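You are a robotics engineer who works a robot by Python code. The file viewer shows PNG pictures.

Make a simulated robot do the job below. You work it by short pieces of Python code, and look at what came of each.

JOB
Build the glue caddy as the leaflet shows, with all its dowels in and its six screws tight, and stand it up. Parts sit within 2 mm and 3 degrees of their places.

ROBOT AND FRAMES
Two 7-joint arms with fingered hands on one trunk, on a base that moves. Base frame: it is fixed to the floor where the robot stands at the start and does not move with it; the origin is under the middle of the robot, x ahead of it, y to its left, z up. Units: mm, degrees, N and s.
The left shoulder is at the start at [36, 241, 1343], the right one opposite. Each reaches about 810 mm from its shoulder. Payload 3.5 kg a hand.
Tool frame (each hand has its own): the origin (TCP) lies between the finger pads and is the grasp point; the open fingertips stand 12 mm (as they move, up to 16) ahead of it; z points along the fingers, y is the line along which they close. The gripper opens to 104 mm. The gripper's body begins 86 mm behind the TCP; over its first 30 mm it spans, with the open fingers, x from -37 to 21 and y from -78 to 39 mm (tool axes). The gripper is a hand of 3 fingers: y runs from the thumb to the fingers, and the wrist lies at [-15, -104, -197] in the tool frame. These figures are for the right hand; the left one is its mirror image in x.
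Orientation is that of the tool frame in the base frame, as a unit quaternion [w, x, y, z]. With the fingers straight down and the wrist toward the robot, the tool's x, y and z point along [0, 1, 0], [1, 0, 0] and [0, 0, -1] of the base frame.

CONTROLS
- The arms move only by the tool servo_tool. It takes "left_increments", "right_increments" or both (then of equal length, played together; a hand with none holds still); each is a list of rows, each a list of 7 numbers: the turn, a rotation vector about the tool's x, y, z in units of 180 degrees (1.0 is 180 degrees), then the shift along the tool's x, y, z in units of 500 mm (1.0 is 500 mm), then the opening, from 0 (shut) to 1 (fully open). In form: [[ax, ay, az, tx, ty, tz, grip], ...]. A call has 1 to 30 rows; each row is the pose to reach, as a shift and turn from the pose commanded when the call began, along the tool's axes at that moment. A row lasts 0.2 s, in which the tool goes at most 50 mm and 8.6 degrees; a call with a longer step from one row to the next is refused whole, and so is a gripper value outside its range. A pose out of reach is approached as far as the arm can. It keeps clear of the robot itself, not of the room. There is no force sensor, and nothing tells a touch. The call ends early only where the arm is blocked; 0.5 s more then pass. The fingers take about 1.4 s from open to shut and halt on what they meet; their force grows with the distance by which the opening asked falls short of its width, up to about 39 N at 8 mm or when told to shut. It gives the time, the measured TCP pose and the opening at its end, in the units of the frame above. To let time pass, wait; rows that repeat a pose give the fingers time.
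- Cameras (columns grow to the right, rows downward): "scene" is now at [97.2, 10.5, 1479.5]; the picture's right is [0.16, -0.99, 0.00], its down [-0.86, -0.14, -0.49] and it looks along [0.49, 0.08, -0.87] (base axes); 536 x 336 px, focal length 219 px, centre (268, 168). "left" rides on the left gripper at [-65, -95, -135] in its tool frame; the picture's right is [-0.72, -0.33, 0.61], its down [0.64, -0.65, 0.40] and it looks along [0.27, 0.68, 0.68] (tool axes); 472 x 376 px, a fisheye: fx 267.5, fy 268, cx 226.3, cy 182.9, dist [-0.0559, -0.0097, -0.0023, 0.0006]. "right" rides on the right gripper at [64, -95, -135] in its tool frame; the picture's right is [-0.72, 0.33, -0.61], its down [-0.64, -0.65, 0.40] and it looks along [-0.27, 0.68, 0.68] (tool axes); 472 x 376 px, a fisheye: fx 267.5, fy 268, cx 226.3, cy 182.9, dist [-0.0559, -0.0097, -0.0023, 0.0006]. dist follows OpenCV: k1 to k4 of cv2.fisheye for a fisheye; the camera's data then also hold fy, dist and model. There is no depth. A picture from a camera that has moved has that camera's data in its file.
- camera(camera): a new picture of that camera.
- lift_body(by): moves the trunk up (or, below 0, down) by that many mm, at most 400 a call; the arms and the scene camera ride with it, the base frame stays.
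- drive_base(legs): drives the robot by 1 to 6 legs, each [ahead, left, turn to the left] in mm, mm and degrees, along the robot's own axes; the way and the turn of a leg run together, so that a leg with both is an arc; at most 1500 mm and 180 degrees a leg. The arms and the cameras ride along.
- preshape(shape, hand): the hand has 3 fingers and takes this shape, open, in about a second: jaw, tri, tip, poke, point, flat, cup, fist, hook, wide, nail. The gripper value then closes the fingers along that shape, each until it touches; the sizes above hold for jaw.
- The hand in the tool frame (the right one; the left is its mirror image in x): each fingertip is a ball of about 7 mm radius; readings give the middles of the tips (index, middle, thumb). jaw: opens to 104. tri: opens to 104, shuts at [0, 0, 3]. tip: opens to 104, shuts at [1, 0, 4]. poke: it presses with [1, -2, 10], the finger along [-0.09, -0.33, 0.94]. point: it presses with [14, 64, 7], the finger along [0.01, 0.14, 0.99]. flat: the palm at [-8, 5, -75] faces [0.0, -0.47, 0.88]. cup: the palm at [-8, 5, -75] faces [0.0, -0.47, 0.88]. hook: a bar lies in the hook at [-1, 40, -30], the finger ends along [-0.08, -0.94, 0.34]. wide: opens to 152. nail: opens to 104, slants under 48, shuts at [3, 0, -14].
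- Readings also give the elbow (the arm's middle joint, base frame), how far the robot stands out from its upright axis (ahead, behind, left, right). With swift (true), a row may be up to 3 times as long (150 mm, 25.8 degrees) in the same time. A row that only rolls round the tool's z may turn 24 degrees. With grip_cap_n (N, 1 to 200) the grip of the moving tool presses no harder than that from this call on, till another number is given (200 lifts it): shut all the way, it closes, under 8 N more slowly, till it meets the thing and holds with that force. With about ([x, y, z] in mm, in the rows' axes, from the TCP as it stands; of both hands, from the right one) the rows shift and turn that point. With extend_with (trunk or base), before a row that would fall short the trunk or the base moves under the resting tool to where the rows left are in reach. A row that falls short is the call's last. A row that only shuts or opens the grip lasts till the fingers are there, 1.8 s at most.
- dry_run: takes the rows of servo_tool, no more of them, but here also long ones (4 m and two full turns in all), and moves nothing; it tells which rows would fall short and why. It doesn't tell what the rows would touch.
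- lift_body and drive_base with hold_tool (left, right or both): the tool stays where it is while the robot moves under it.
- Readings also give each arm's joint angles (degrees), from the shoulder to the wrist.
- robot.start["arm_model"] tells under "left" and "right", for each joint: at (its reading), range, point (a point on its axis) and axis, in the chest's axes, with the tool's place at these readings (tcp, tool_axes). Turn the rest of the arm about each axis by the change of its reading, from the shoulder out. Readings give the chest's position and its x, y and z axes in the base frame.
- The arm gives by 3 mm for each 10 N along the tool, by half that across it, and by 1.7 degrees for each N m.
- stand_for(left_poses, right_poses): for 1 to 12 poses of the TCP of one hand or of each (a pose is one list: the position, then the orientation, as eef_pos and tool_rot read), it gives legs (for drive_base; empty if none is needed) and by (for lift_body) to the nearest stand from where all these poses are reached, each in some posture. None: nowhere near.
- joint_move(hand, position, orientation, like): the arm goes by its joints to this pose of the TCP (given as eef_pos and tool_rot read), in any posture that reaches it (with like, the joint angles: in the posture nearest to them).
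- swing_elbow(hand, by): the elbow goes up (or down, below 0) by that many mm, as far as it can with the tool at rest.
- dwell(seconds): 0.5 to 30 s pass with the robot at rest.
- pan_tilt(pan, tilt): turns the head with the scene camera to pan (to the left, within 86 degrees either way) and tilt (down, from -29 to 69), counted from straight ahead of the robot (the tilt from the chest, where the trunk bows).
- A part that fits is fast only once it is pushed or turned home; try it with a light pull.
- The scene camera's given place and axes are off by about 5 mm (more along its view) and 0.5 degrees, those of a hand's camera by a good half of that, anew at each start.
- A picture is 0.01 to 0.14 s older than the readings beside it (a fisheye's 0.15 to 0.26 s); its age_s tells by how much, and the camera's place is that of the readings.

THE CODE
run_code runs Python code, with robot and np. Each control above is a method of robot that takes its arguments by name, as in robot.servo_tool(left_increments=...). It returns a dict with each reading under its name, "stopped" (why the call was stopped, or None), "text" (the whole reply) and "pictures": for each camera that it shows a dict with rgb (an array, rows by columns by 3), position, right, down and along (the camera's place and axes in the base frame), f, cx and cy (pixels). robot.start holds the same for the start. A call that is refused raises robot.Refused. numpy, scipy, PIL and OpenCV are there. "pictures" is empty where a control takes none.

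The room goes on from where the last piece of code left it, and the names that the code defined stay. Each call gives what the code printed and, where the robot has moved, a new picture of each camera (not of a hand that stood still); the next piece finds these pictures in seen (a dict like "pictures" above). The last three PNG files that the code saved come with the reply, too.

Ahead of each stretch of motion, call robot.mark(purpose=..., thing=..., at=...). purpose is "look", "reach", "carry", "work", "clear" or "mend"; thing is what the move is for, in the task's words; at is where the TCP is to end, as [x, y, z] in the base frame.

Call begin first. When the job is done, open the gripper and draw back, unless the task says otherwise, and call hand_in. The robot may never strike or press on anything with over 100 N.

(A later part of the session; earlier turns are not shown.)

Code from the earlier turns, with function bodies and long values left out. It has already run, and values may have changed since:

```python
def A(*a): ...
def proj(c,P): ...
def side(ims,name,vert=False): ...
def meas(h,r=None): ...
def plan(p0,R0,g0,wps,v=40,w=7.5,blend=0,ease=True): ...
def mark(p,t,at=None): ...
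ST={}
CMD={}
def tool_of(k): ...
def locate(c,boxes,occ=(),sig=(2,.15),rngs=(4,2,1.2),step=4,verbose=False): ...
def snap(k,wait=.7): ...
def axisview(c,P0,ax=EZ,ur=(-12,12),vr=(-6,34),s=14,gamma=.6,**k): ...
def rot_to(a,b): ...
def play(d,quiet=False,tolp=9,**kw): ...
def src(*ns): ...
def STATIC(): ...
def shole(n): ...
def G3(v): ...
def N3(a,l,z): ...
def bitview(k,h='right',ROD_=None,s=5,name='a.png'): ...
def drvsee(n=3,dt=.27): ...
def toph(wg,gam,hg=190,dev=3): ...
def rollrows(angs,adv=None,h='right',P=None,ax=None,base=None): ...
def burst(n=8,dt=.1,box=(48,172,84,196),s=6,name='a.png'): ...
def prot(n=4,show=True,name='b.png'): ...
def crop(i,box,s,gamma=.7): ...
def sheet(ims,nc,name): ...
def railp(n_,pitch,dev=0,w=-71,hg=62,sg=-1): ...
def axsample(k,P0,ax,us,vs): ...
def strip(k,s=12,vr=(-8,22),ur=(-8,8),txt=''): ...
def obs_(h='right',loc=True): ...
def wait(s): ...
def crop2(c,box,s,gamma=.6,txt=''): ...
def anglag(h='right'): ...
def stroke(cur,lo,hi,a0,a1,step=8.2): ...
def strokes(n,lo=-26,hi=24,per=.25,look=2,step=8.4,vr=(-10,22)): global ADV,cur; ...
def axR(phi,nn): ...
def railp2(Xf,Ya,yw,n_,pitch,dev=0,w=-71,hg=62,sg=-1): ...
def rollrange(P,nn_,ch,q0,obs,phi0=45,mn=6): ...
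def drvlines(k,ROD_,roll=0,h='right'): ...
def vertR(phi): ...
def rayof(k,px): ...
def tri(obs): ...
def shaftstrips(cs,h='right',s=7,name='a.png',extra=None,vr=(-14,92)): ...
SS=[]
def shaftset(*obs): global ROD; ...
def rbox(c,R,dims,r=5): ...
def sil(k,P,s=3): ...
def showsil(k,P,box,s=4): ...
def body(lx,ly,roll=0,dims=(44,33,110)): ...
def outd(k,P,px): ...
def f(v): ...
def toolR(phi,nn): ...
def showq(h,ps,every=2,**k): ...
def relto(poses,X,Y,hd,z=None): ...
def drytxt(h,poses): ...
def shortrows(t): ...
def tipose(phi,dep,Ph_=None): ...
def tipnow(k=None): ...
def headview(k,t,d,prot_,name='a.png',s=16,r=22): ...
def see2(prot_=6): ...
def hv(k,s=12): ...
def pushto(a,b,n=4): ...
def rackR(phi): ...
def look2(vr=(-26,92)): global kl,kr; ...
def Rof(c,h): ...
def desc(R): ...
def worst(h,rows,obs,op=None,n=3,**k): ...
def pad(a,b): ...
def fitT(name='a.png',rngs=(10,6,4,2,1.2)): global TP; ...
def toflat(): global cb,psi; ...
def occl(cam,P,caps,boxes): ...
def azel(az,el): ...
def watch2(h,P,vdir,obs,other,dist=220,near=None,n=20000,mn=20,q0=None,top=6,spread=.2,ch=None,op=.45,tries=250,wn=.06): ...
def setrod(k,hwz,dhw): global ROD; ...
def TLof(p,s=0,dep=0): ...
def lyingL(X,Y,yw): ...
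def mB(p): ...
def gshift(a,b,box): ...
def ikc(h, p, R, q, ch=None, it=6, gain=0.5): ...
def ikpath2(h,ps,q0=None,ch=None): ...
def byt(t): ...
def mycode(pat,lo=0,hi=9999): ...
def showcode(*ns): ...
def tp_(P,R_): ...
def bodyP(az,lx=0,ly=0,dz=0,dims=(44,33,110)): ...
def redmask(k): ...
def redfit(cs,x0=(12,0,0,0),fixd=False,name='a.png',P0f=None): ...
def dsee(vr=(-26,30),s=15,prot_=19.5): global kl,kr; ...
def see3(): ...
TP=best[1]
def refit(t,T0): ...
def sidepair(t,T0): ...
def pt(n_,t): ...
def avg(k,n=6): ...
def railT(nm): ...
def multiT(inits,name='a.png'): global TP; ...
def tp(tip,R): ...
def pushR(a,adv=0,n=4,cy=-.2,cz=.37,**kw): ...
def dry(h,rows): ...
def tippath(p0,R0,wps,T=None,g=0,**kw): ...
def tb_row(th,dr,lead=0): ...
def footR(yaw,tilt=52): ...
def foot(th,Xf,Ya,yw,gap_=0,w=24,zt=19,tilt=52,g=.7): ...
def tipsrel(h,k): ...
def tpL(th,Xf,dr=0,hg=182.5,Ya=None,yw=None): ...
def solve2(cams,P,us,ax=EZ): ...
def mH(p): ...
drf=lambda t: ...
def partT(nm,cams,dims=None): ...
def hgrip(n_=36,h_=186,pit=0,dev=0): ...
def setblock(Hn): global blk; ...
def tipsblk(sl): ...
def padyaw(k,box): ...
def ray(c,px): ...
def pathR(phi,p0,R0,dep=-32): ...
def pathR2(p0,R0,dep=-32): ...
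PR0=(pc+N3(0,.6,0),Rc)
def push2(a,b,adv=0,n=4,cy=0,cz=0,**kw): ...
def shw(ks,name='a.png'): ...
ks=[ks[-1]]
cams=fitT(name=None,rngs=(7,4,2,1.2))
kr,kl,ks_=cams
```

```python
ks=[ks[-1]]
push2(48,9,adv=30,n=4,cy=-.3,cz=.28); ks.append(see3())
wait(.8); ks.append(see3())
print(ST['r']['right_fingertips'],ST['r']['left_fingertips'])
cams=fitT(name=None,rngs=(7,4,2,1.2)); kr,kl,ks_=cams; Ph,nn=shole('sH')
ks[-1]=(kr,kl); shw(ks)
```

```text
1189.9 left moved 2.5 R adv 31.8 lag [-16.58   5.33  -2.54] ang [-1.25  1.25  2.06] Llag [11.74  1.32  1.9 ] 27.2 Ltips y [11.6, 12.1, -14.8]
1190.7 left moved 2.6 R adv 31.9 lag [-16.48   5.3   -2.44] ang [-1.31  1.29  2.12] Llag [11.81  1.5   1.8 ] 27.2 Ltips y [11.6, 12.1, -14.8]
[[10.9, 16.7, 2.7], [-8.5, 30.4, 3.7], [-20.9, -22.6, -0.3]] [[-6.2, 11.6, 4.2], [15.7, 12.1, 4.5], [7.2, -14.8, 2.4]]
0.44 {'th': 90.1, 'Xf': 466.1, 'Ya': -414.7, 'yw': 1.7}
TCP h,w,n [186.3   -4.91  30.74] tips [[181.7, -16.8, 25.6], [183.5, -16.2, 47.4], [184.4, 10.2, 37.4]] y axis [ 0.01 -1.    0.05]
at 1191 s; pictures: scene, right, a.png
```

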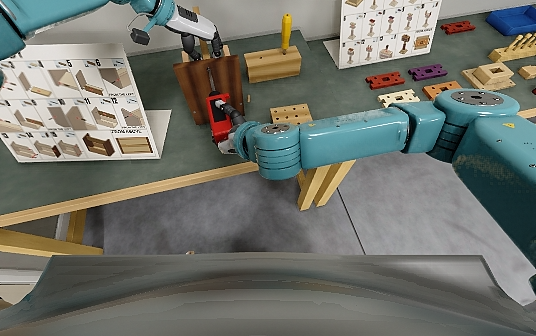

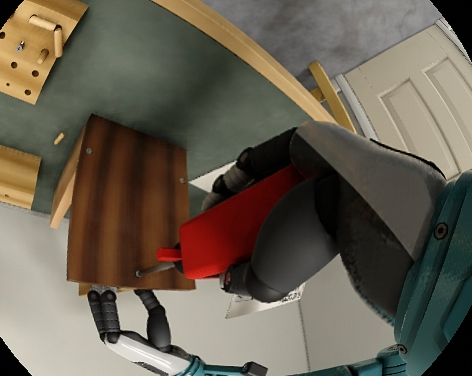

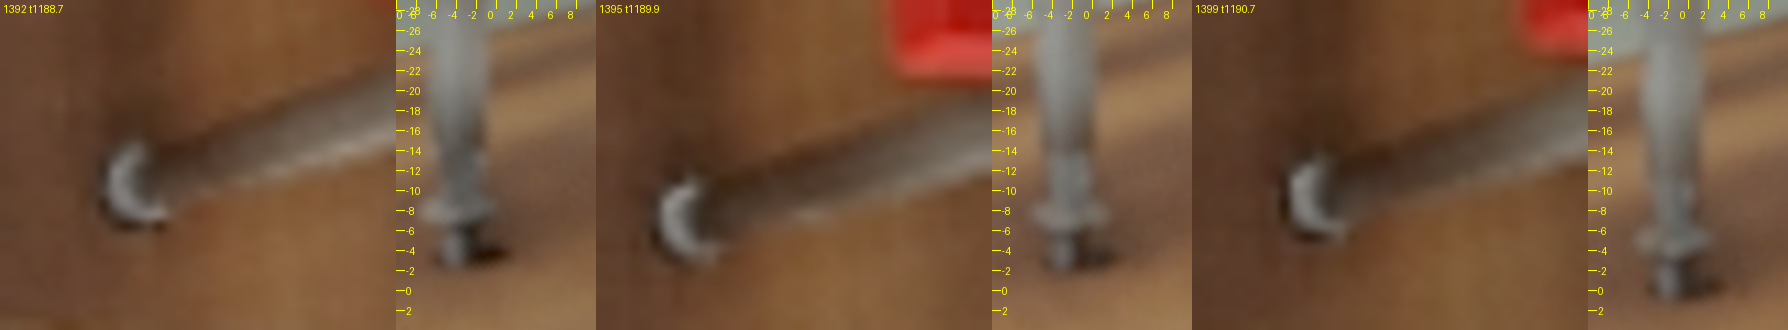

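```python
cams=multiT([dict(),dict(th=88),dict(th=92,Xf=TP['Xf']-4)],name='b.png'); kr,kl,ks_=cams; Ph,nn=shole('sH')
ims=[]
for c_ in (avg(kr,3),avg(kl,3),avg(ks_,3)):
    im,u=axisview(c_,Ph,-nn,ur=(-16,16),vr=(-6,104),s=8,lines=[A([Ph,Ph-nn*100])]); ims.append(im); print(c_['name'],G3(u),G3(c_['position']-Ph))
side(ims,'a.png')
```

```text
0.42 {'th': 89.7, 'Xf': 467.3, 'Ya': -411.2, 'yw': 0.3}
0.43 {'th': 90.1, 'Xf': 466.8, 'Ya': -411.8, 'yw': 0.7}
0.42 {'th': 89.7, 'Xf': 467.3, 'Ya': -411.2, 'yw': 0.3}
right [-0.    0.29  0.96] [-264.81 -138.35   42.15]
left [-0.    0.82 -0.57] [-54.86  82.49 118.13]
scene [-0.   1.   0.1] [-497.42  -36.22  372.25]
at 1191 s; pictures: b.png, a.png
```

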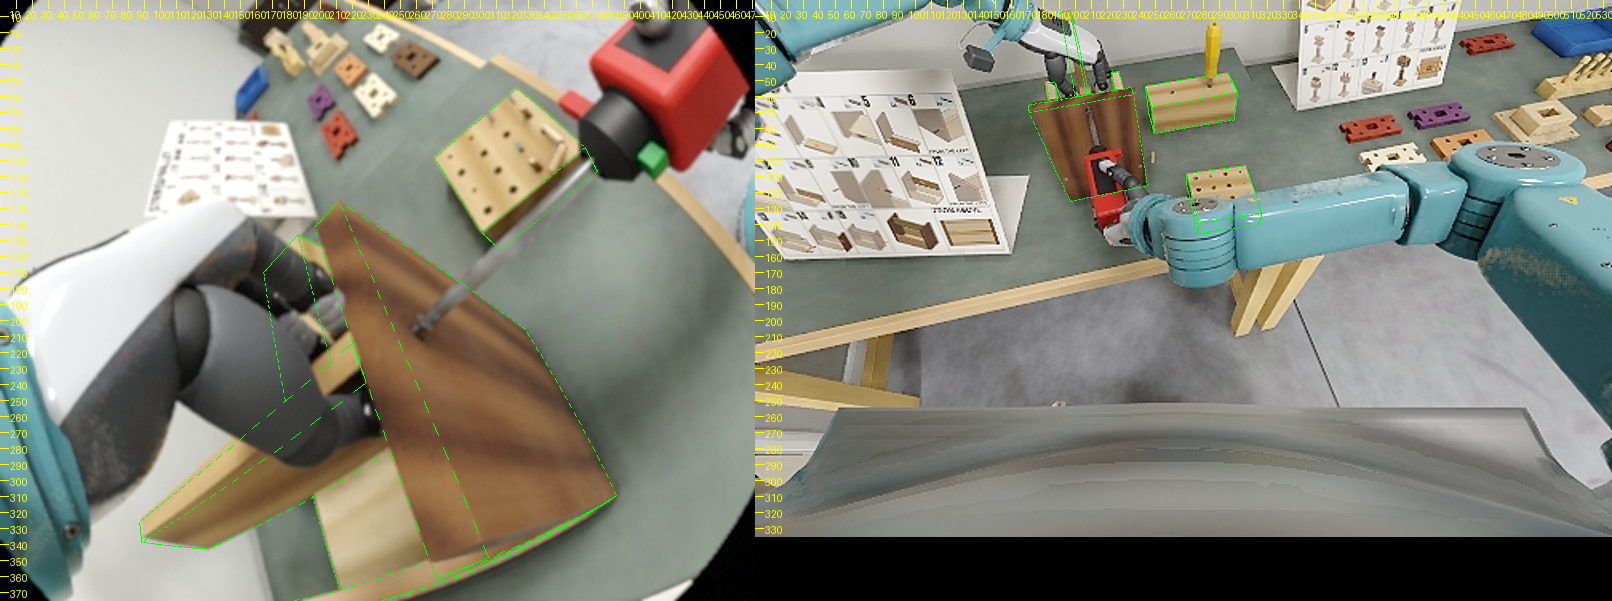

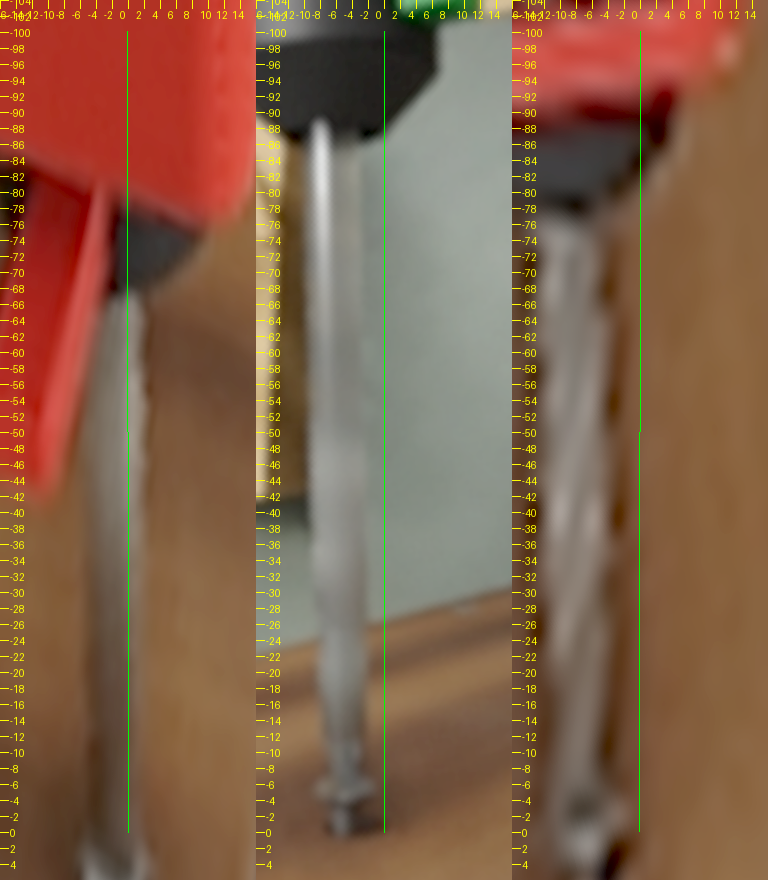

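```python
import time
ks=[see3()]; shw(ks,'a.png')
sc=snap('scene'); 
from PIL import Image
Image.fromarray(sc['rgb']).resize((1072,672),Image.LANCZOS).save('s.png')
im=Image.new('RGB',(1888,752)); im.paste(Image.fromarray(ks[0][1]['rgb']).resize((944,752),Image.LANCZOS),(0,0)); im.paste(Image.fromarray(ks[0][0]['rgb']).resize((944,752),Image.LANCZOS),(944,0)); im.save('h.png')
print(TP,Ph,nn)
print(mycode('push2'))
```

```text
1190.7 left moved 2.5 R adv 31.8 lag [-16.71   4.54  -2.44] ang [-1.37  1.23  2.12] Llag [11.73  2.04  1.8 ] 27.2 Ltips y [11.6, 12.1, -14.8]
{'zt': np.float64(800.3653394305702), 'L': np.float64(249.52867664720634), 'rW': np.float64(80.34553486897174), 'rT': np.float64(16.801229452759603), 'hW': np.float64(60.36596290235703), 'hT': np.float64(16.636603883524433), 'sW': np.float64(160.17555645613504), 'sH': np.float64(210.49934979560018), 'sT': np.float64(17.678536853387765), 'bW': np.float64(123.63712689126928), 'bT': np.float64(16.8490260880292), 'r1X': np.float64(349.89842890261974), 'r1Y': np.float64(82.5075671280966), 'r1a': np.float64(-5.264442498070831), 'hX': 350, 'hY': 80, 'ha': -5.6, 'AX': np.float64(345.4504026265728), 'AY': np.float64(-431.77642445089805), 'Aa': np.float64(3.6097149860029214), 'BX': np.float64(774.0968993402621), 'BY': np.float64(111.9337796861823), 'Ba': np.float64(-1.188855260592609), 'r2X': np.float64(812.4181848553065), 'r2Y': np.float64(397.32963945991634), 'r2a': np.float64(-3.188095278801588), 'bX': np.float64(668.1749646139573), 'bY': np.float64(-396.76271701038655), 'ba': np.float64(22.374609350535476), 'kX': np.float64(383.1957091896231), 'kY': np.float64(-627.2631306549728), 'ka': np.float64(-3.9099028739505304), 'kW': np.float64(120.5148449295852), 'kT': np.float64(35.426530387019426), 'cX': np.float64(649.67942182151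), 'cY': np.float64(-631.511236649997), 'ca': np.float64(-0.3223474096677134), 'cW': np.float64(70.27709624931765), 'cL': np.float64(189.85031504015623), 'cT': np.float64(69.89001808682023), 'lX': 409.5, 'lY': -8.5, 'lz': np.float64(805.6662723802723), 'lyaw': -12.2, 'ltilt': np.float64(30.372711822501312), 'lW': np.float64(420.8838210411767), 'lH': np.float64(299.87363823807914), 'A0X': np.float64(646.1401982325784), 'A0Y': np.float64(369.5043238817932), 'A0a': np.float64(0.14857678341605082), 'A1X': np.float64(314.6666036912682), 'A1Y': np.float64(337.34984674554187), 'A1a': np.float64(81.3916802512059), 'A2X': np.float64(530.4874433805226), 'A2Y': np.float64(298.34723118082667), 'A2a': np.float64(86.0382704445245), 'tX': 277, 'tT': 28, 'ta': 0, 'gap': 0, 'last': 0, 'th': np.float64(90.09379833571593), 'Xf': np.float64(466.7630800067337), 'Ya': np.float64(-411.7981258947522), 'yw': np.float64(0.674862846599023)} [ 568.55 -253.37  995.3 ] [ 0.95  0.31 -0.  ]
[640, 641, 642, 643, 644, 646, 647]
at 1191 s; pictures: a.png, s.png, h.png
```

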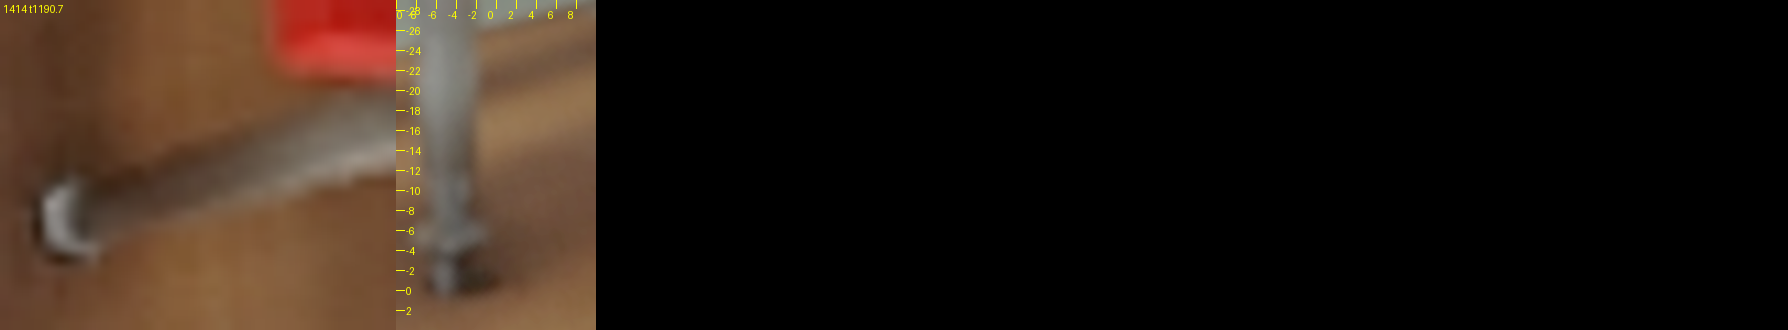

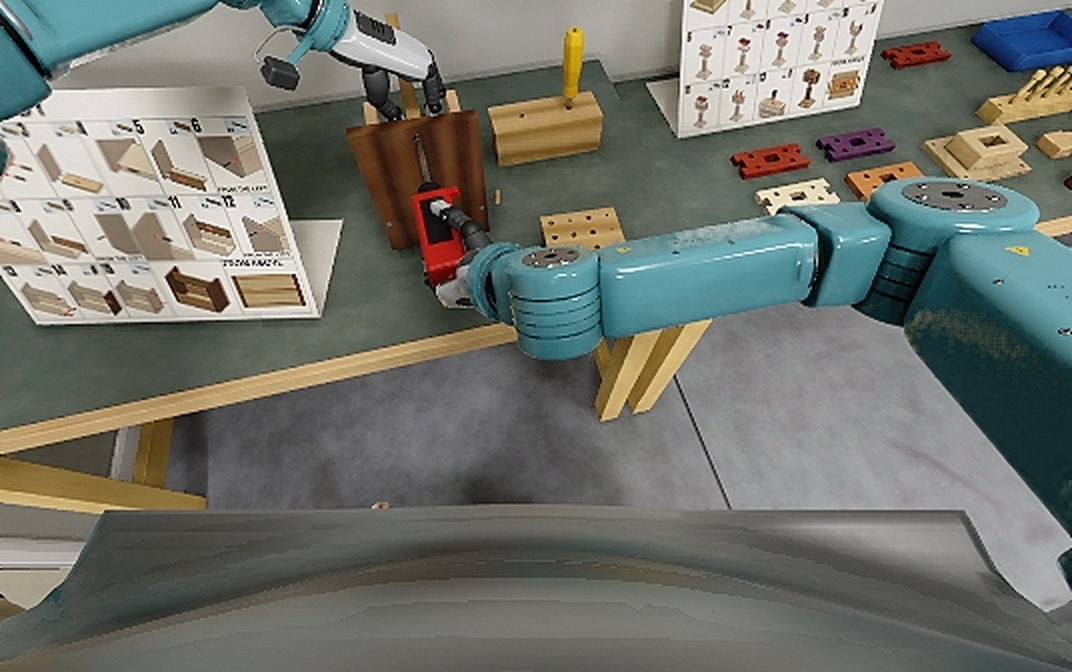

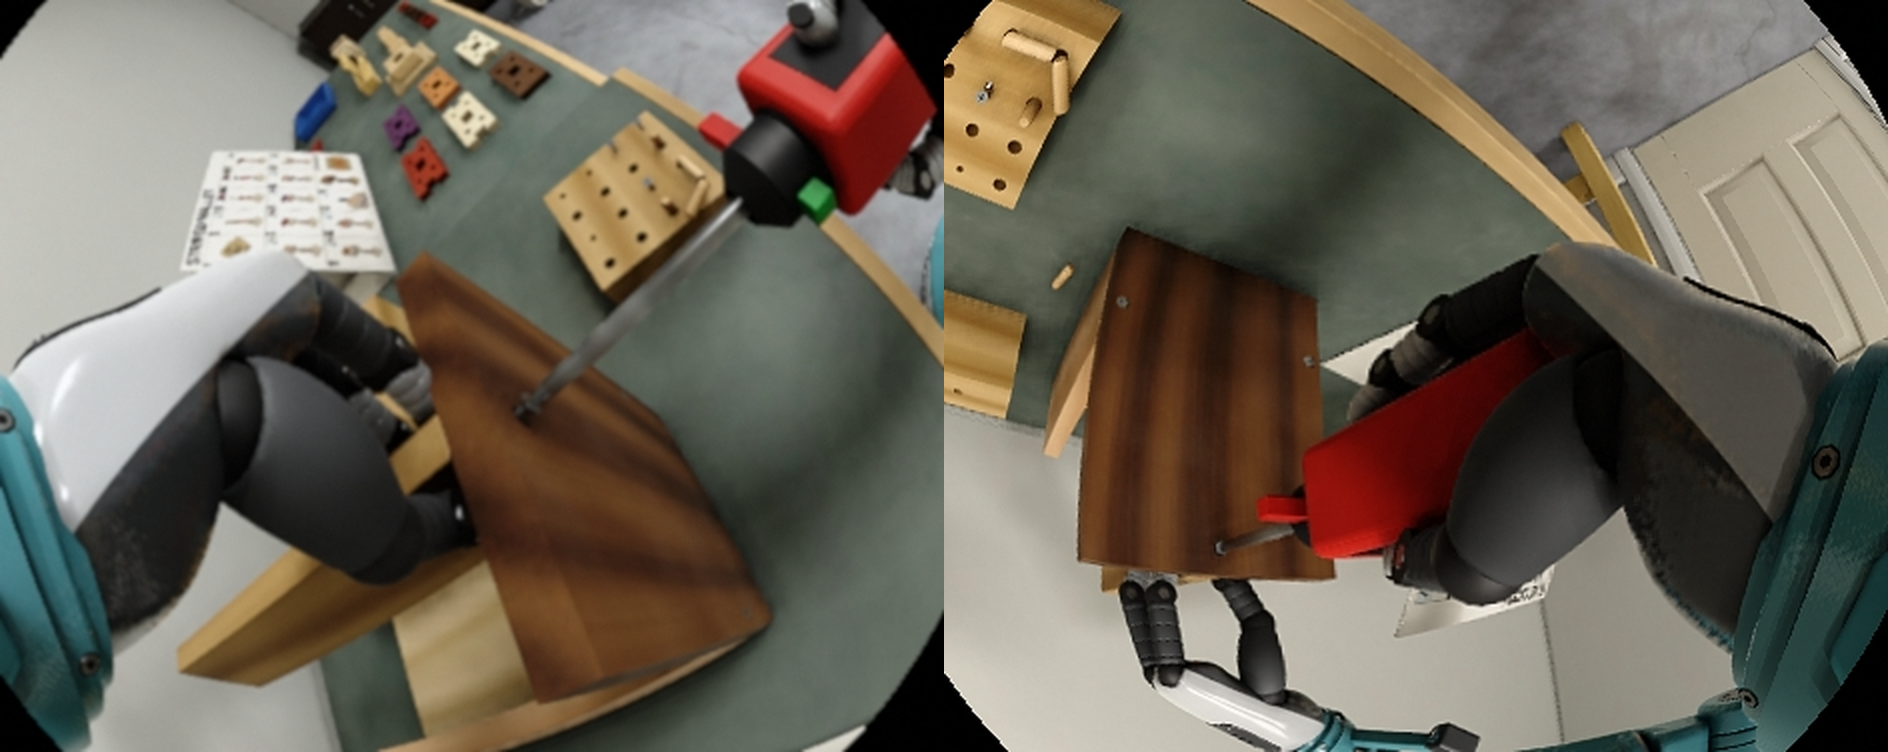

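```python
sheet([crop(sc,(175,240,205,262),16,1.0), crop(ks[0][0],(0,0,100,110),6,1.0), crop(ks[0][1],(265,50,370,155),6,1.0)],3,'a.png')
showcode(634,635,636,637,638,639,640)
```

```text
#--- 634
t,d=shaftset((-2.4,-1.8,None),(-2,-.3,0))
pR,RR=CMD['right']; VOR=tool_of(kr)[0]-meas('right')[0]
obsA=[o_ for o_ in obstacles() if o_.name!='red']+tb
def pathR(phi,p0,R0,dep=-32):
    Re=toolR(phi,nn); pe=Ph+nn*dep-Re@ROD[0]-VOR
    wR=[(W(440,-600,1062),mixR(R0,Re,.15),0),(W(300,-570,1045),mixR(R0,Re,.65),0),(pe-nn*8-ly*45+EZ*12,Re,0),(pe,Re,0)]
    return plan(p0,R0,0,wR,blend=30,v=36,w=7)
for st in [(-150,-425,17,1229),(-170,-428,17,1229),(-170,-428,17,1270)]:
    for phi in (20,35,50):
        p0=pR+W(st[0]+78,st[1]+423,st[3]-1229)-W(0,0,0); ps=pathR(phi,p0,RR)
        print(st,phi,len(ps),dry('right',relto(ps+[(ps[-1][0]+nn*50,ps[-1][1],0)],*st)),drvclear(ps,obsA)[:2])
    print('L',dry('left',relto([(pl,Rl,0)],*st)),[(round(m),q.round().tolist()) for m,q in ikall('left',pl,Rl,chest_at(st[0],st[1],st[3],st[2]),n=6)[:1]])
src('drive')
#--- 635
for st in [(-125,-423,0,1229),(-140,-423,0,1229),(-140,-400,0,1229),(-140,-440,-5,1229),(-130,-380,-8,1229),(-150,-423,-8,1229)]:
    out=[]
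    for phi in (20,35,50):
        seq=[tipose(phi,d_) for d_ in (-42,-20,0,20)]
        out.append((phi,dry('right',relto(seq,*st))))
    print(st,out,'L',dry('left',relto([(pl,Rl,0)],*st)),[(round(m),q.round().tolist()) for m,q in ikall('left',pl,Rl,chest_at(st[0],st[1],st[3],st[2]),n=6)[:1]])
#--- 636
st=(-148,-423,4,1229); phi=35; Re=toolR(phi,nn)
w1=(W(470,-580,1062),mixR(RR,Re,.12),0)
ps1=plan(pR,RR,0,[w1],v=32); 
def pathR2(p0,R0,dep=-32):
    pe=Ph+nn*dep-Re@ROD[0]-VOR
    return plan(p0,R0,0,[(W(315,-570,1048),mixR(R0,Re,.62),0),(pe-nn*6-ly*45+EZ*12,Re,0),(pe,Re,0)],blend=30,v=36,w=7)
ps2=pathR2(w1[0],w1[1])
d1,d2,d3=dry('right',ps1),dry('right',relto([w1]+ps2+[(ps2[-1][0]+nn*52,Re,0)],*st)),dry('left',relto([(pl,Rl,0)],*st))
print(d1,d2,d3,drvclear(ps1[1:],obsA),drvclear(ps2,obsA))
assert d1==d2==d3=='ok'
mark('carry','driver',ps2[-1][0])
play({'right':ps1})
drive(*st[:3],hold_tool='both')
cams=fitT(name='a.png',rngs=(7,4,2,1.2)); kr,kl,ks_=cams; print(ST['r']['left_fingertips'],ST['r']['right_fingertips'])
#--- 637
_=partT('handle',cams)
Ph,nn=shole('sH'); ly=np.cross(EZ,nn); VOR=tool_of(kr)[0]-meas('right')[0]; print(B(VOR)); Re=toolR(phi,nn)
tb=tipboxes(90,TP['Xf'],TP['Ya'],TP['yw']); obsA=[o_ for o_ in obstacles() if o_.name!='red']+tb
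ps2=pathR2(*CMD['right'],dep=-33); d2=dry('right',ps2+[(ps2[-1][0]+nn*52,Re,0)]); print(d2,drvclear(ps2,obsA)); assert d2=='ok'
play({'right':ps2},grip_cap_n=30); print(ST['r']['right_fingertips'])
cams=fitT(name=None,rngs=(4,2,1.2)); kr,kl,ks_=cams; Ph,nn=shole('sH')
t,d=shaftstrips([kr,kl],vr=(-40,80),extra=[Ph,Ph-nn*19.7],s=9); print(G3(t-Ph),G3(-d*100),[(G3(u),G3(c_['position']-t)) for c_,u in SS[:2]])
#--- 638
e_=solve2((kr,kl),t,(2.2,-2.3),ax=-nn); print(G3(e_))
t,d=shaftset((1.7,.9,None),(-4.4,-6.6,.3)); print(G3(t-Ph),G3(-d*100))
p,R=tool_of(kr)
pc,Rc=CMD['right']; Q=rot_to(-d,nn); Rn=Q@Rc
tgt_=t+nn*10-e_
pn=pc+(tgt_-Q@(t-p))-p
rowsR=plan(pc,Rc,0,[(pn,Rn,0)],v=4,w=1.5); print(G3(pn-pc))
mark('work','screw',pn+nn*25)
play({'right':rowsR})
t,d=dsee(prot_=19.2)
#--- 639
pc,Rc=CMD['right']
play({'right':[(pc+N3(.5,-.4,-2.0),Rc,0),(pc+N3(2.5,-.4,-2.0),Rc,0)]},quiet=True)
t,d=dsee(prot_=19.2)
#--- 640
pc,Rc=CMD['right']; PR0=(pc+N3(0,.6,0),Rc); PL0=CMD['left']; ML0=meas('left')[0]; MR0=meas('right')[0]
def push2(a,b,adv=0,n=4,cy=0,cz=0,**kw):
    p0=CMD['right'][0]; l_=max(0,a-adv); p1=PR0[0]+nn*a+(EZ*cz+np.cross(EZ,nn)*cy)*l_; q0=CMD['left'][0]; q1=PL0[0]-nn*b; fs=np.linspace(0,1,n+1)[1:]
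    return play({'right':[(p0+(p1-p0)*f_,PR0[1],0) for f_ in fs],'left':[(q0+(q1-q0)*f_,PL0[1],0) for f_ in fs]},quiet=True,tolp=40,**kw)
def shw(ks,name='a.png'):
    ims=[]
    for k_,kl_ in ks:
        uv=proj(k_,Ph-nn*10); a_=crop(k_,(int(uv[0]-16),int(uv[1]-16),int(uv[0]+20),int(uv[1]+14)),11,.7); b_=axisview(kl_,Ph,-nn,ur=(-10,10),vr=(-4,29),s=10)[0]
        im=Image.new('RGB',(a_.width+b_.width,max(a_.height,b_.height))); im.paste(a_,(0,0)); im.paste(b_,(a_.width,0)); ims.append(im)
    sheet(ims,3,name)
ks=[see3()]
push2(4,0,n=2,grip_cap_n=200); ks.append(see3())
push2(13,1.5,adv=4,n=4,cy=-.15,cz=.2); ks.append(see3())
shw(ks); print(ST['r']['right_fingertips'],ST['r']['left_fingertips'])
at 1191 s; pictures: a.png
```

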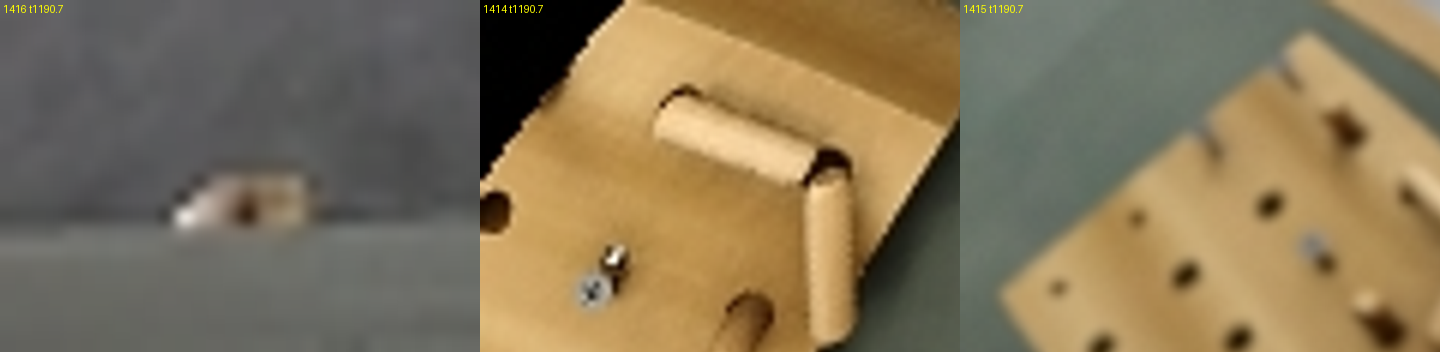

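```python
mark('mend','screw',PR0[0]+nn*20)
push2(20,0,adv=30,n=6)
wait(.4)
ks=[see3()]
print(ST['r']['right_fingertips'],ST['r']['left_fingertips'])
cams=multiT([dict(),dict(Xf=460,Ya=-418,yw=3.),dict(Xf=462,Ya=-415,yw=2.)],name='b.png'); kr,kl,ks_=cams; Ph,nn=shole('sH')
t,d=dsee(prot_=4.8)
```

```text
Traceback (most recent call last):
  File "code650", line 3, in <module>
    wait(.4)
    ~~~~^^^^
  File "code289", line 15, in wait
    r=robot.dwell(seconds=s); keep(r); return r
Refused: 0.4 is not a number from 0.5 to 30
at 1192 s; pictures: scene, right
```

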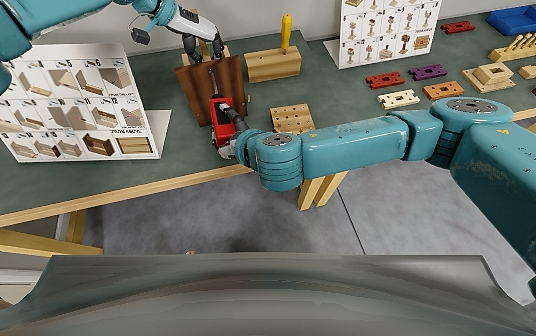

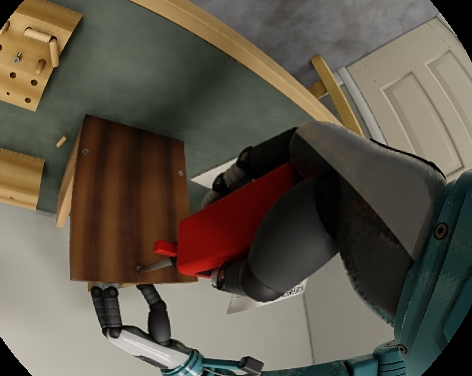

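```python
ks=[see3()]
print(ST['r']['right_fingertips'],ST['r']['left_fingertips'],ST['r']['stopped'])
cams=multiT([dict(),dict(Xf=460,Ya=-418,yw=3.),dict(Xf=462,Ya=-415,yw=2.)],name='b.png'); kr,kl,ks_=cams; Ph,nn=shole('sH')
t,d=dsee(prot_=4.8)
```

```text
1192.4 left moved -0.7 R adv 19.4 lag [-0.96 -0.69  2.  ] ang [-0.21  0.19  0.18] Llag [-0.5  -0.26 -0.9 ] 26.7 Ltips y [10.0, 10.1, -15.7]
[[11.8, 19.3, 2.8], [-9.1, 28.5, 4.6], [-15.9, -22.5, -0.4]] [[-5.8, 10.0, 3.4], [14.9, 10.1, 4.0], [4.0, -15.7, 1.2]] None
0.59 {'th': 89.9, 'Xf': 462.1, 'Ya': -419.6, 'yw': 3.4}
0.61 {'th': 90.0, 'Xf': 462.2, 'Ya': -419.8, 'yw': 3.4}
0.61 {'th': 90.0, 'Xf': 462.2, 'Ya': -419.8, 'yw': 3.4}
tip [-2.36 -3.21  0.19] [99.98  2.2   0.09] lag [-0.99 -0.65  2.  ] [[11.8, 19.3, 2.8], [-9.1, 28.5, 4.6], [-15.9, -22.5, -0.4]]
at 1192 s; pictures: b.png, a.png
```

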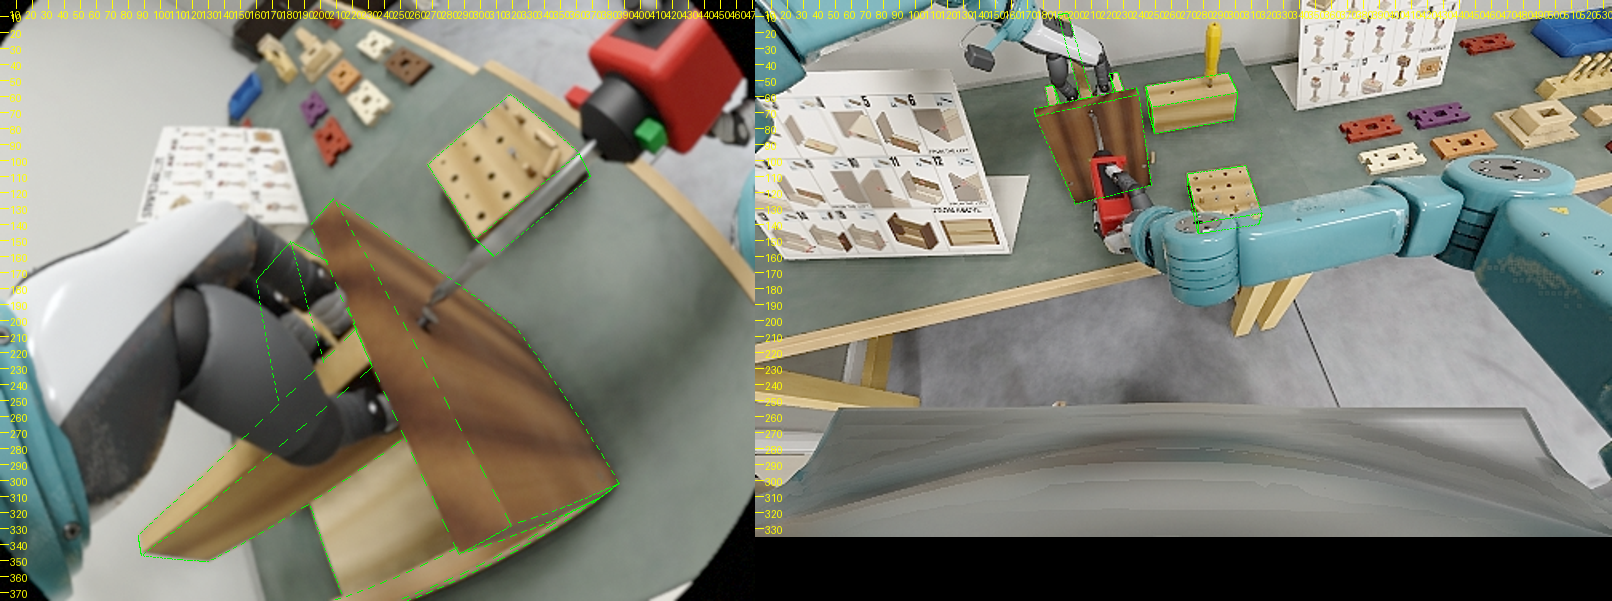

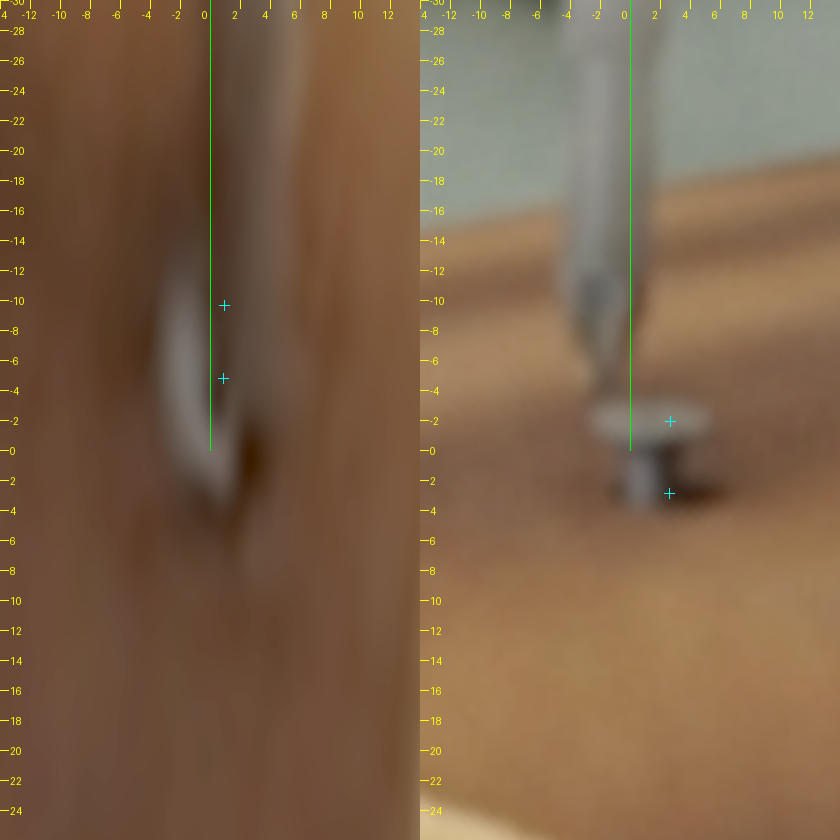

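```python
kr=avg(kr,3); kl=avg(kl,3); ks_=avg(ks_,3)
t,d=shaftstrips([kr,kl,ks_],vr=(-16,84),extra=[Ph,Ph-nn*5],s=10); print(G3(t-Ph),G3(-d*100),[(G3(u),G3(c_['position']-t)) for c_,u in SS[:3]])
uv=proj(kr,Ph-nn*6); crop(kr,(int(uv[0]-14),int(uv[1]-20),int(uv[0]+34),int(uv[1]+12)),20,.8).save('b.png')
```

```text
[-2.36 -3.21  0.19] [99.98  2.2   0.09] [(array([-0.01,  0.35,  0.94]), array([-278.91, -115.17,   40.77])), (array([-0.02,  0.79, -0.62]), array([-41.86,  93.88, 120.46])), (array([-0.02,  1.  , -0.02]), array([-491.74,   -1.58,  373.79]))]
at 1192 s; pictures: a.png, b.png
```

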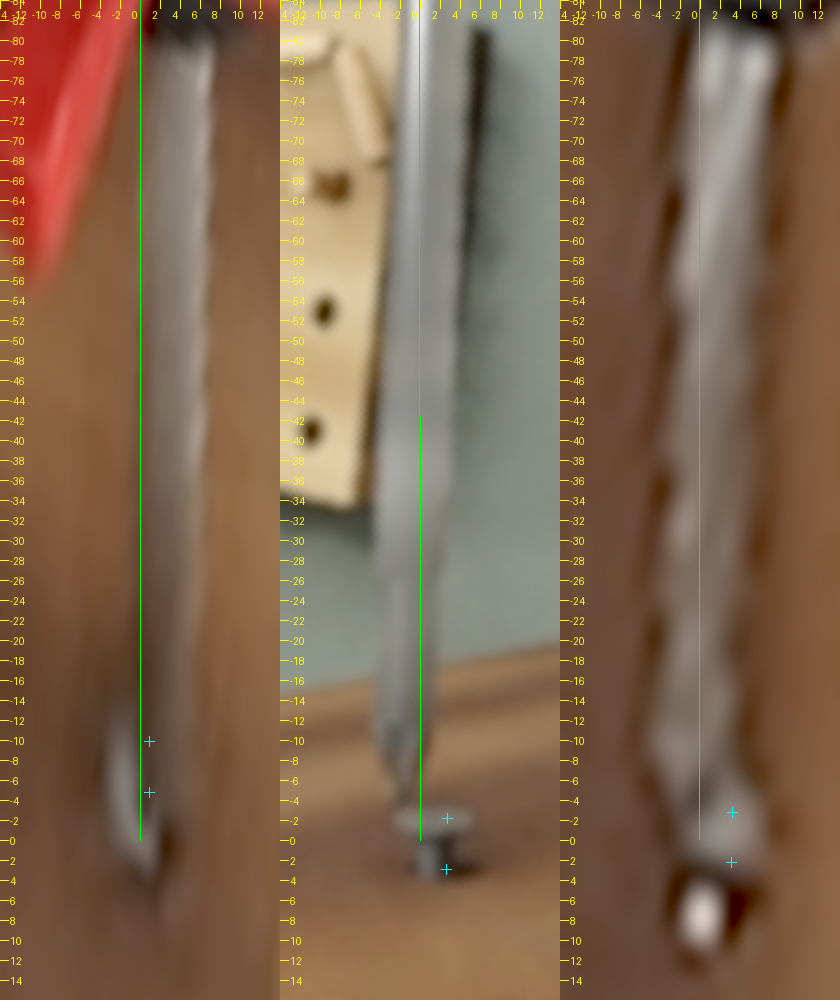

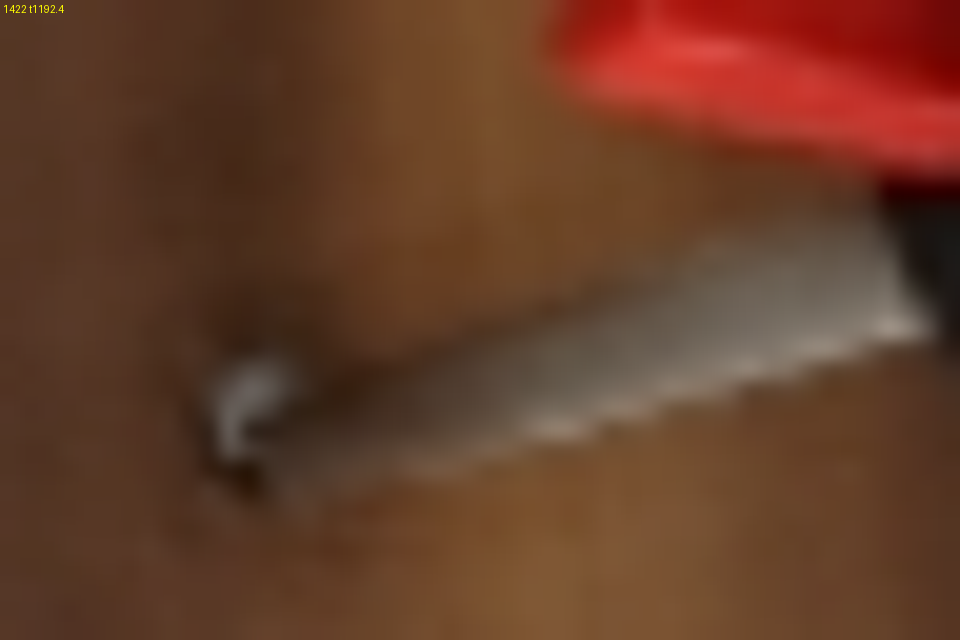

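```python
t,d=shaftset((2.6,4.0,None),(-1.9,1.7,3.0),(-1.3,3.7,None)); print(G3(t-Ph),G3(-d*100))
p,R=tool_of(kr)
pc,Rc=CMD['right']; Q=rot_to(-d,nn); Rn=Q@Rc
tgt_=t+N3(-.3,2.5,-2.4)
pn=pc+(tgt_-Q@(t-p))-p
rowsR=plan(pc,Rc,0,[(pn,Rn,0)],v=3,w=1.0); print(G3(pn-pc),len(rowsR))
play({'right':rowsR})
t,d=dsee(prot_=5.)
uv=proj(kr,Ph-nn*6); crop(kr,(int(uv[0]-14),int(uv[1]-20),int(uv[0]+34),int(uv[1]+12)),20,.8).save('b.png')
```

```text
ROD [ -0.2  -5.7 146.3] [-0.06  0.05 -1.  ]
[-5.77 -4.08  2.96] [99.93 -3.74  0.26]
[-0.09 -2.97 -2.02] 5
right bench [ 309.51 -439.26  991.5 ] off [-0.48  1.04  1.61] ang [0.05 0.09 0.14] open 26.8 q [70.4, 17.0, -95.4, 119.8, 6.9, -63.7, -66.8] elbow [  95. -794. 1095.]
t 1193.7 robot bench [-145.74 -425.59] head 3.6 chest z 1229.0 stopped None
tip [-7.22 -0.74 -0.68] [100.    -0.97   0.08] lag [-0.42  1.07  1.61] [[9.1, 19.0, 2.1], [-9.1, 28.5, 4.6], [-19.9, -21.8, -0.6]]
at 1194 s; pictures: scene, right, a.png, b.png
```

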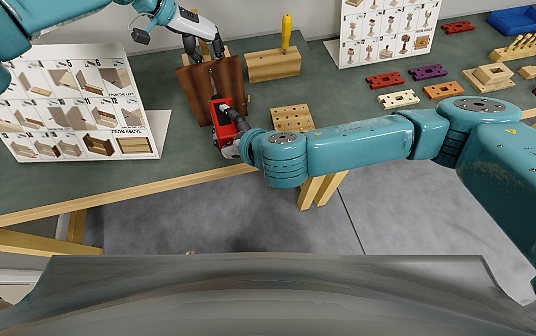

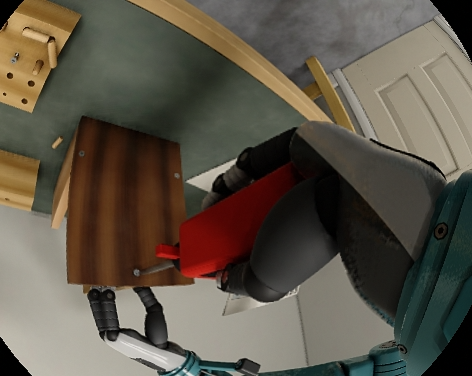

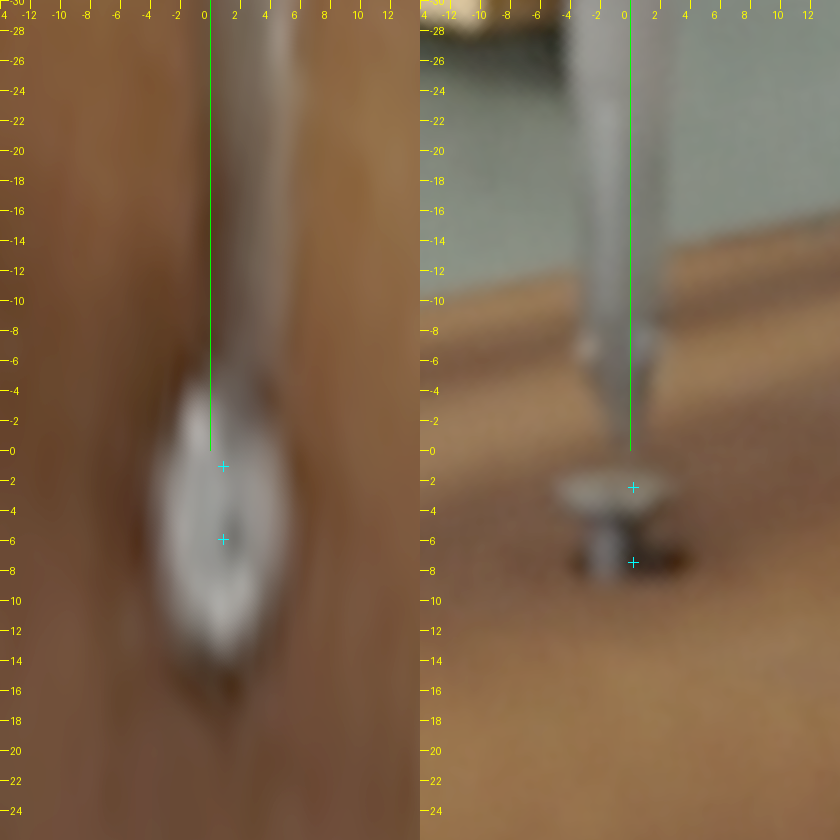

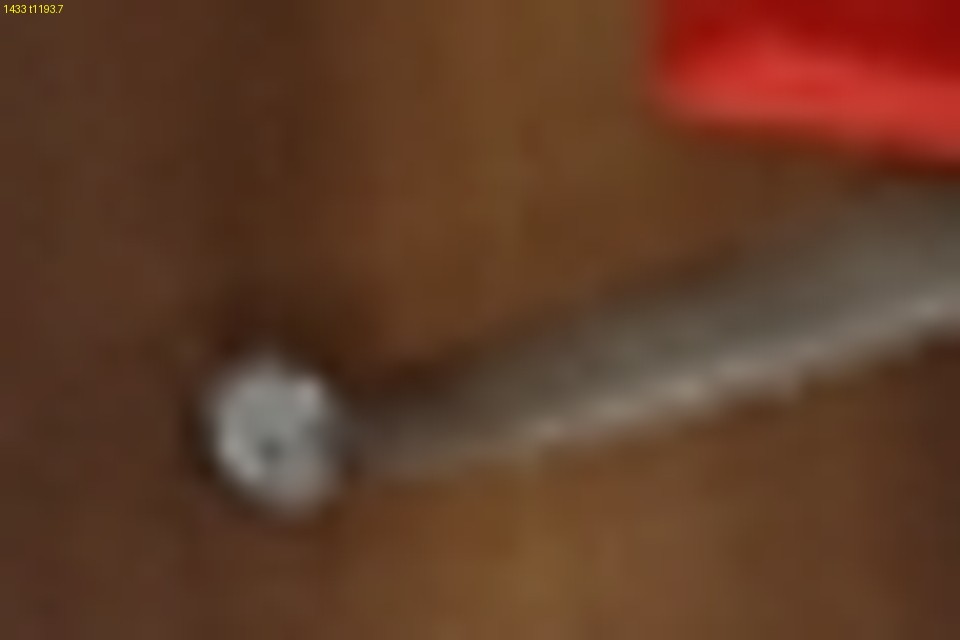

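```python
pc,Rc=CMD['right']
mark('work','screw',pc+nn*10)
play({'right':[(pc+N3(1.,-1.1,-.6),Rc,0),(pc+N3(3.5,-1.0,-.6),Rc,0)]},quiet=True)
pc,Rc=CMD['right']; PR0=(pc,Rc); PL0=CMD['left']; ML0=meas('left')[0]; MR0=meas('right')[0]
ks=[see3()]
push2(5,0.5,adv=2,n=2,cy=-.15,cz=.2); ks.append(see3())
shw(ks); print(ST['r']['right_fingertips'],ST['r']['left_fingertips'])
```

```text
1194.7 left moved 0.0 R adv 0.0 lag [-0.65  1.36  0.61] ang [0.06 0.08 0.14] Llag [-0.11 -0.28 -0.9 ] 26.0 Ltips y [11.3, 11.0, -15.3]
1195.9 left moved -0.6 R adv 3.9 lag [-1.77 -0.63  1.51] ang [0.06 0.08 0.14] Llag [-0.17 -0.07 -0.9 ] 26.8 Ltips y [11.3, 11.0, -15.3]
[[5.5, 17.9, 2.9], [-9.1, 26.5, 4.3], [-22.8, -22.1, -2.2]] [[-6.1, 11.3, 4.2], [11.4, 11.0, 4.5], [4.2, -15.3, 2.4]]
at 1196 s; pictures: scene, right, a.png
```

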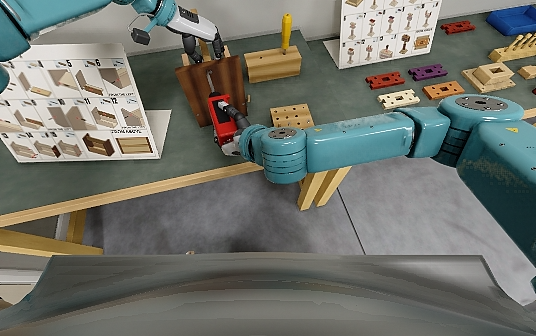

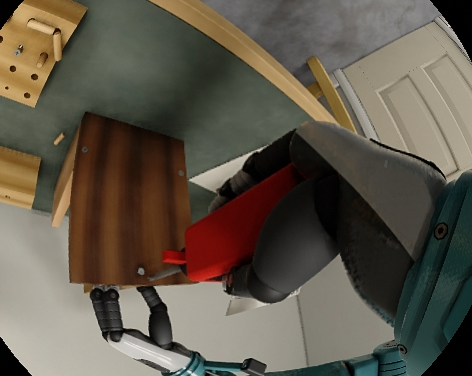

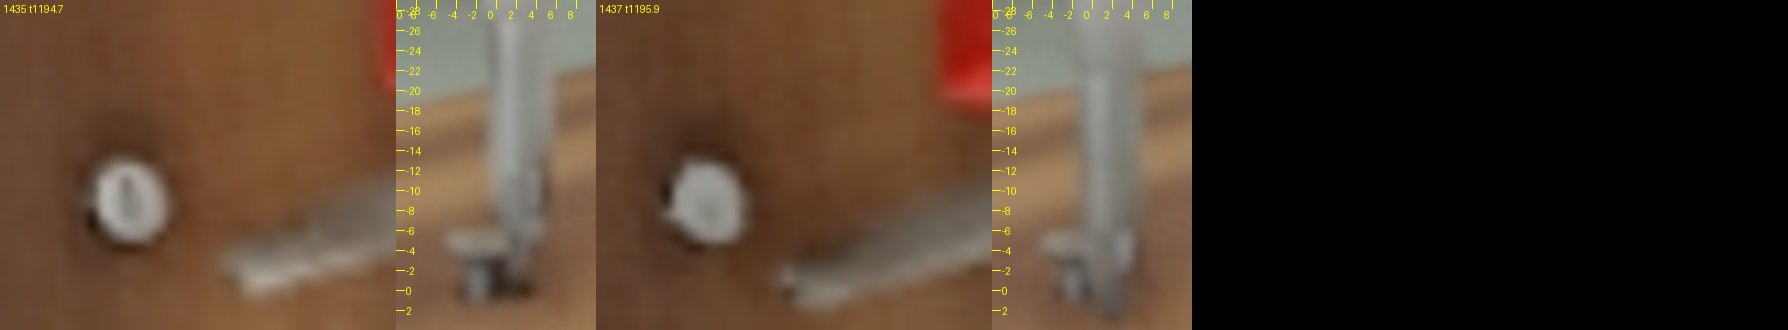

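```python
kr=locate(avg(snap('right'),3),STATIC(),sig=(2.5,.3),rngs=(7,4,2,1.2)); kl=locate(avg(snap('left'),3),STATIC(),sig=(2.5,.3),rngs=(7,4,2,1.2)); ks_=avg(snap('scene'),3)
sheet([crop(kr,(140,120,330,320),4,.7),crop(kl,(340,0,472,140),5.5,.8),crop(ks_,(190,80,270,170),8,.8)],3,'a.png')
print(ST['r']['right_fingertips'],ST['r']['t'])
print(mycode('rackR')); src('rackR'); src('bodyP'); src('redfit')
```

```text
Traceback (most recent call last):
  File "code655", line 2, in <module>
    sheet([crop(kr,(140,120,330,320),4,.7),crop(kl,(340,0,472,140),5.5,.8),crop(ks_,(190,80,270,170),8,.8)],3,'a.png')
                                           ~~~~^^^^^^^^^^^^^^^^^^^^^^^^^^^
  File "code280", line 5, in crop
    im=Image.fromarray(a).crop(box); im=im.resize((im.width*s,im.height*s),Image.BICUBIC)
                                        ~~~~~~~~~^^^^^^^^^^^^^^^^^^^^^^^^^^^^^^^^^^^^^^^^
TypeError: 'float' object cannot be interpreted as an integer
at 1196 s; pictures: none, as the robot has not moved
```

```python
sheet([crop(kr,(140,120,330,320),4,.7),crop(kl,(340,0,472,140),4,.8),crop(ks_,(190,80,270,170),7,.8)],3,'a.png')
print(ST['r']['right_fingertips'],ST['r']['t'])
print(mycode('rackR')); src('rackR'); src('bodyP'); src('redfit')
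```

```text
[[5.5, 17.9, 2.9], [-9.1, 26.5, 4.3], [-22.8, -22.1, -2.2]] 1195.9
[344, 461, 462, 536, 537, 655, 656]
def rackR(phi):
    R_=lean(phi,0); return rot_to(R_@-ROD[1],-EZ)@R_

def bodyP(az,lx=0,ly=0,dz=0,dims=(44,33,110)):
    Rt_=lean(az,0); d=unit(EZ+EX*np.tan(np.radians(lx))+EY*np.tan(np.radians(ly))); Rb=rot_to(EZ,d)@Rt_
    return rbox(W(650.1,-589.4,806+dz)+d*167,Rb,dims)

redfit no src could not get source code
at 1196 s; pictures: none, as the robot has not moved
```

View /tmp/a.png

```text
The path /tmp/a.png does not exist. Please provide a valid path.
```

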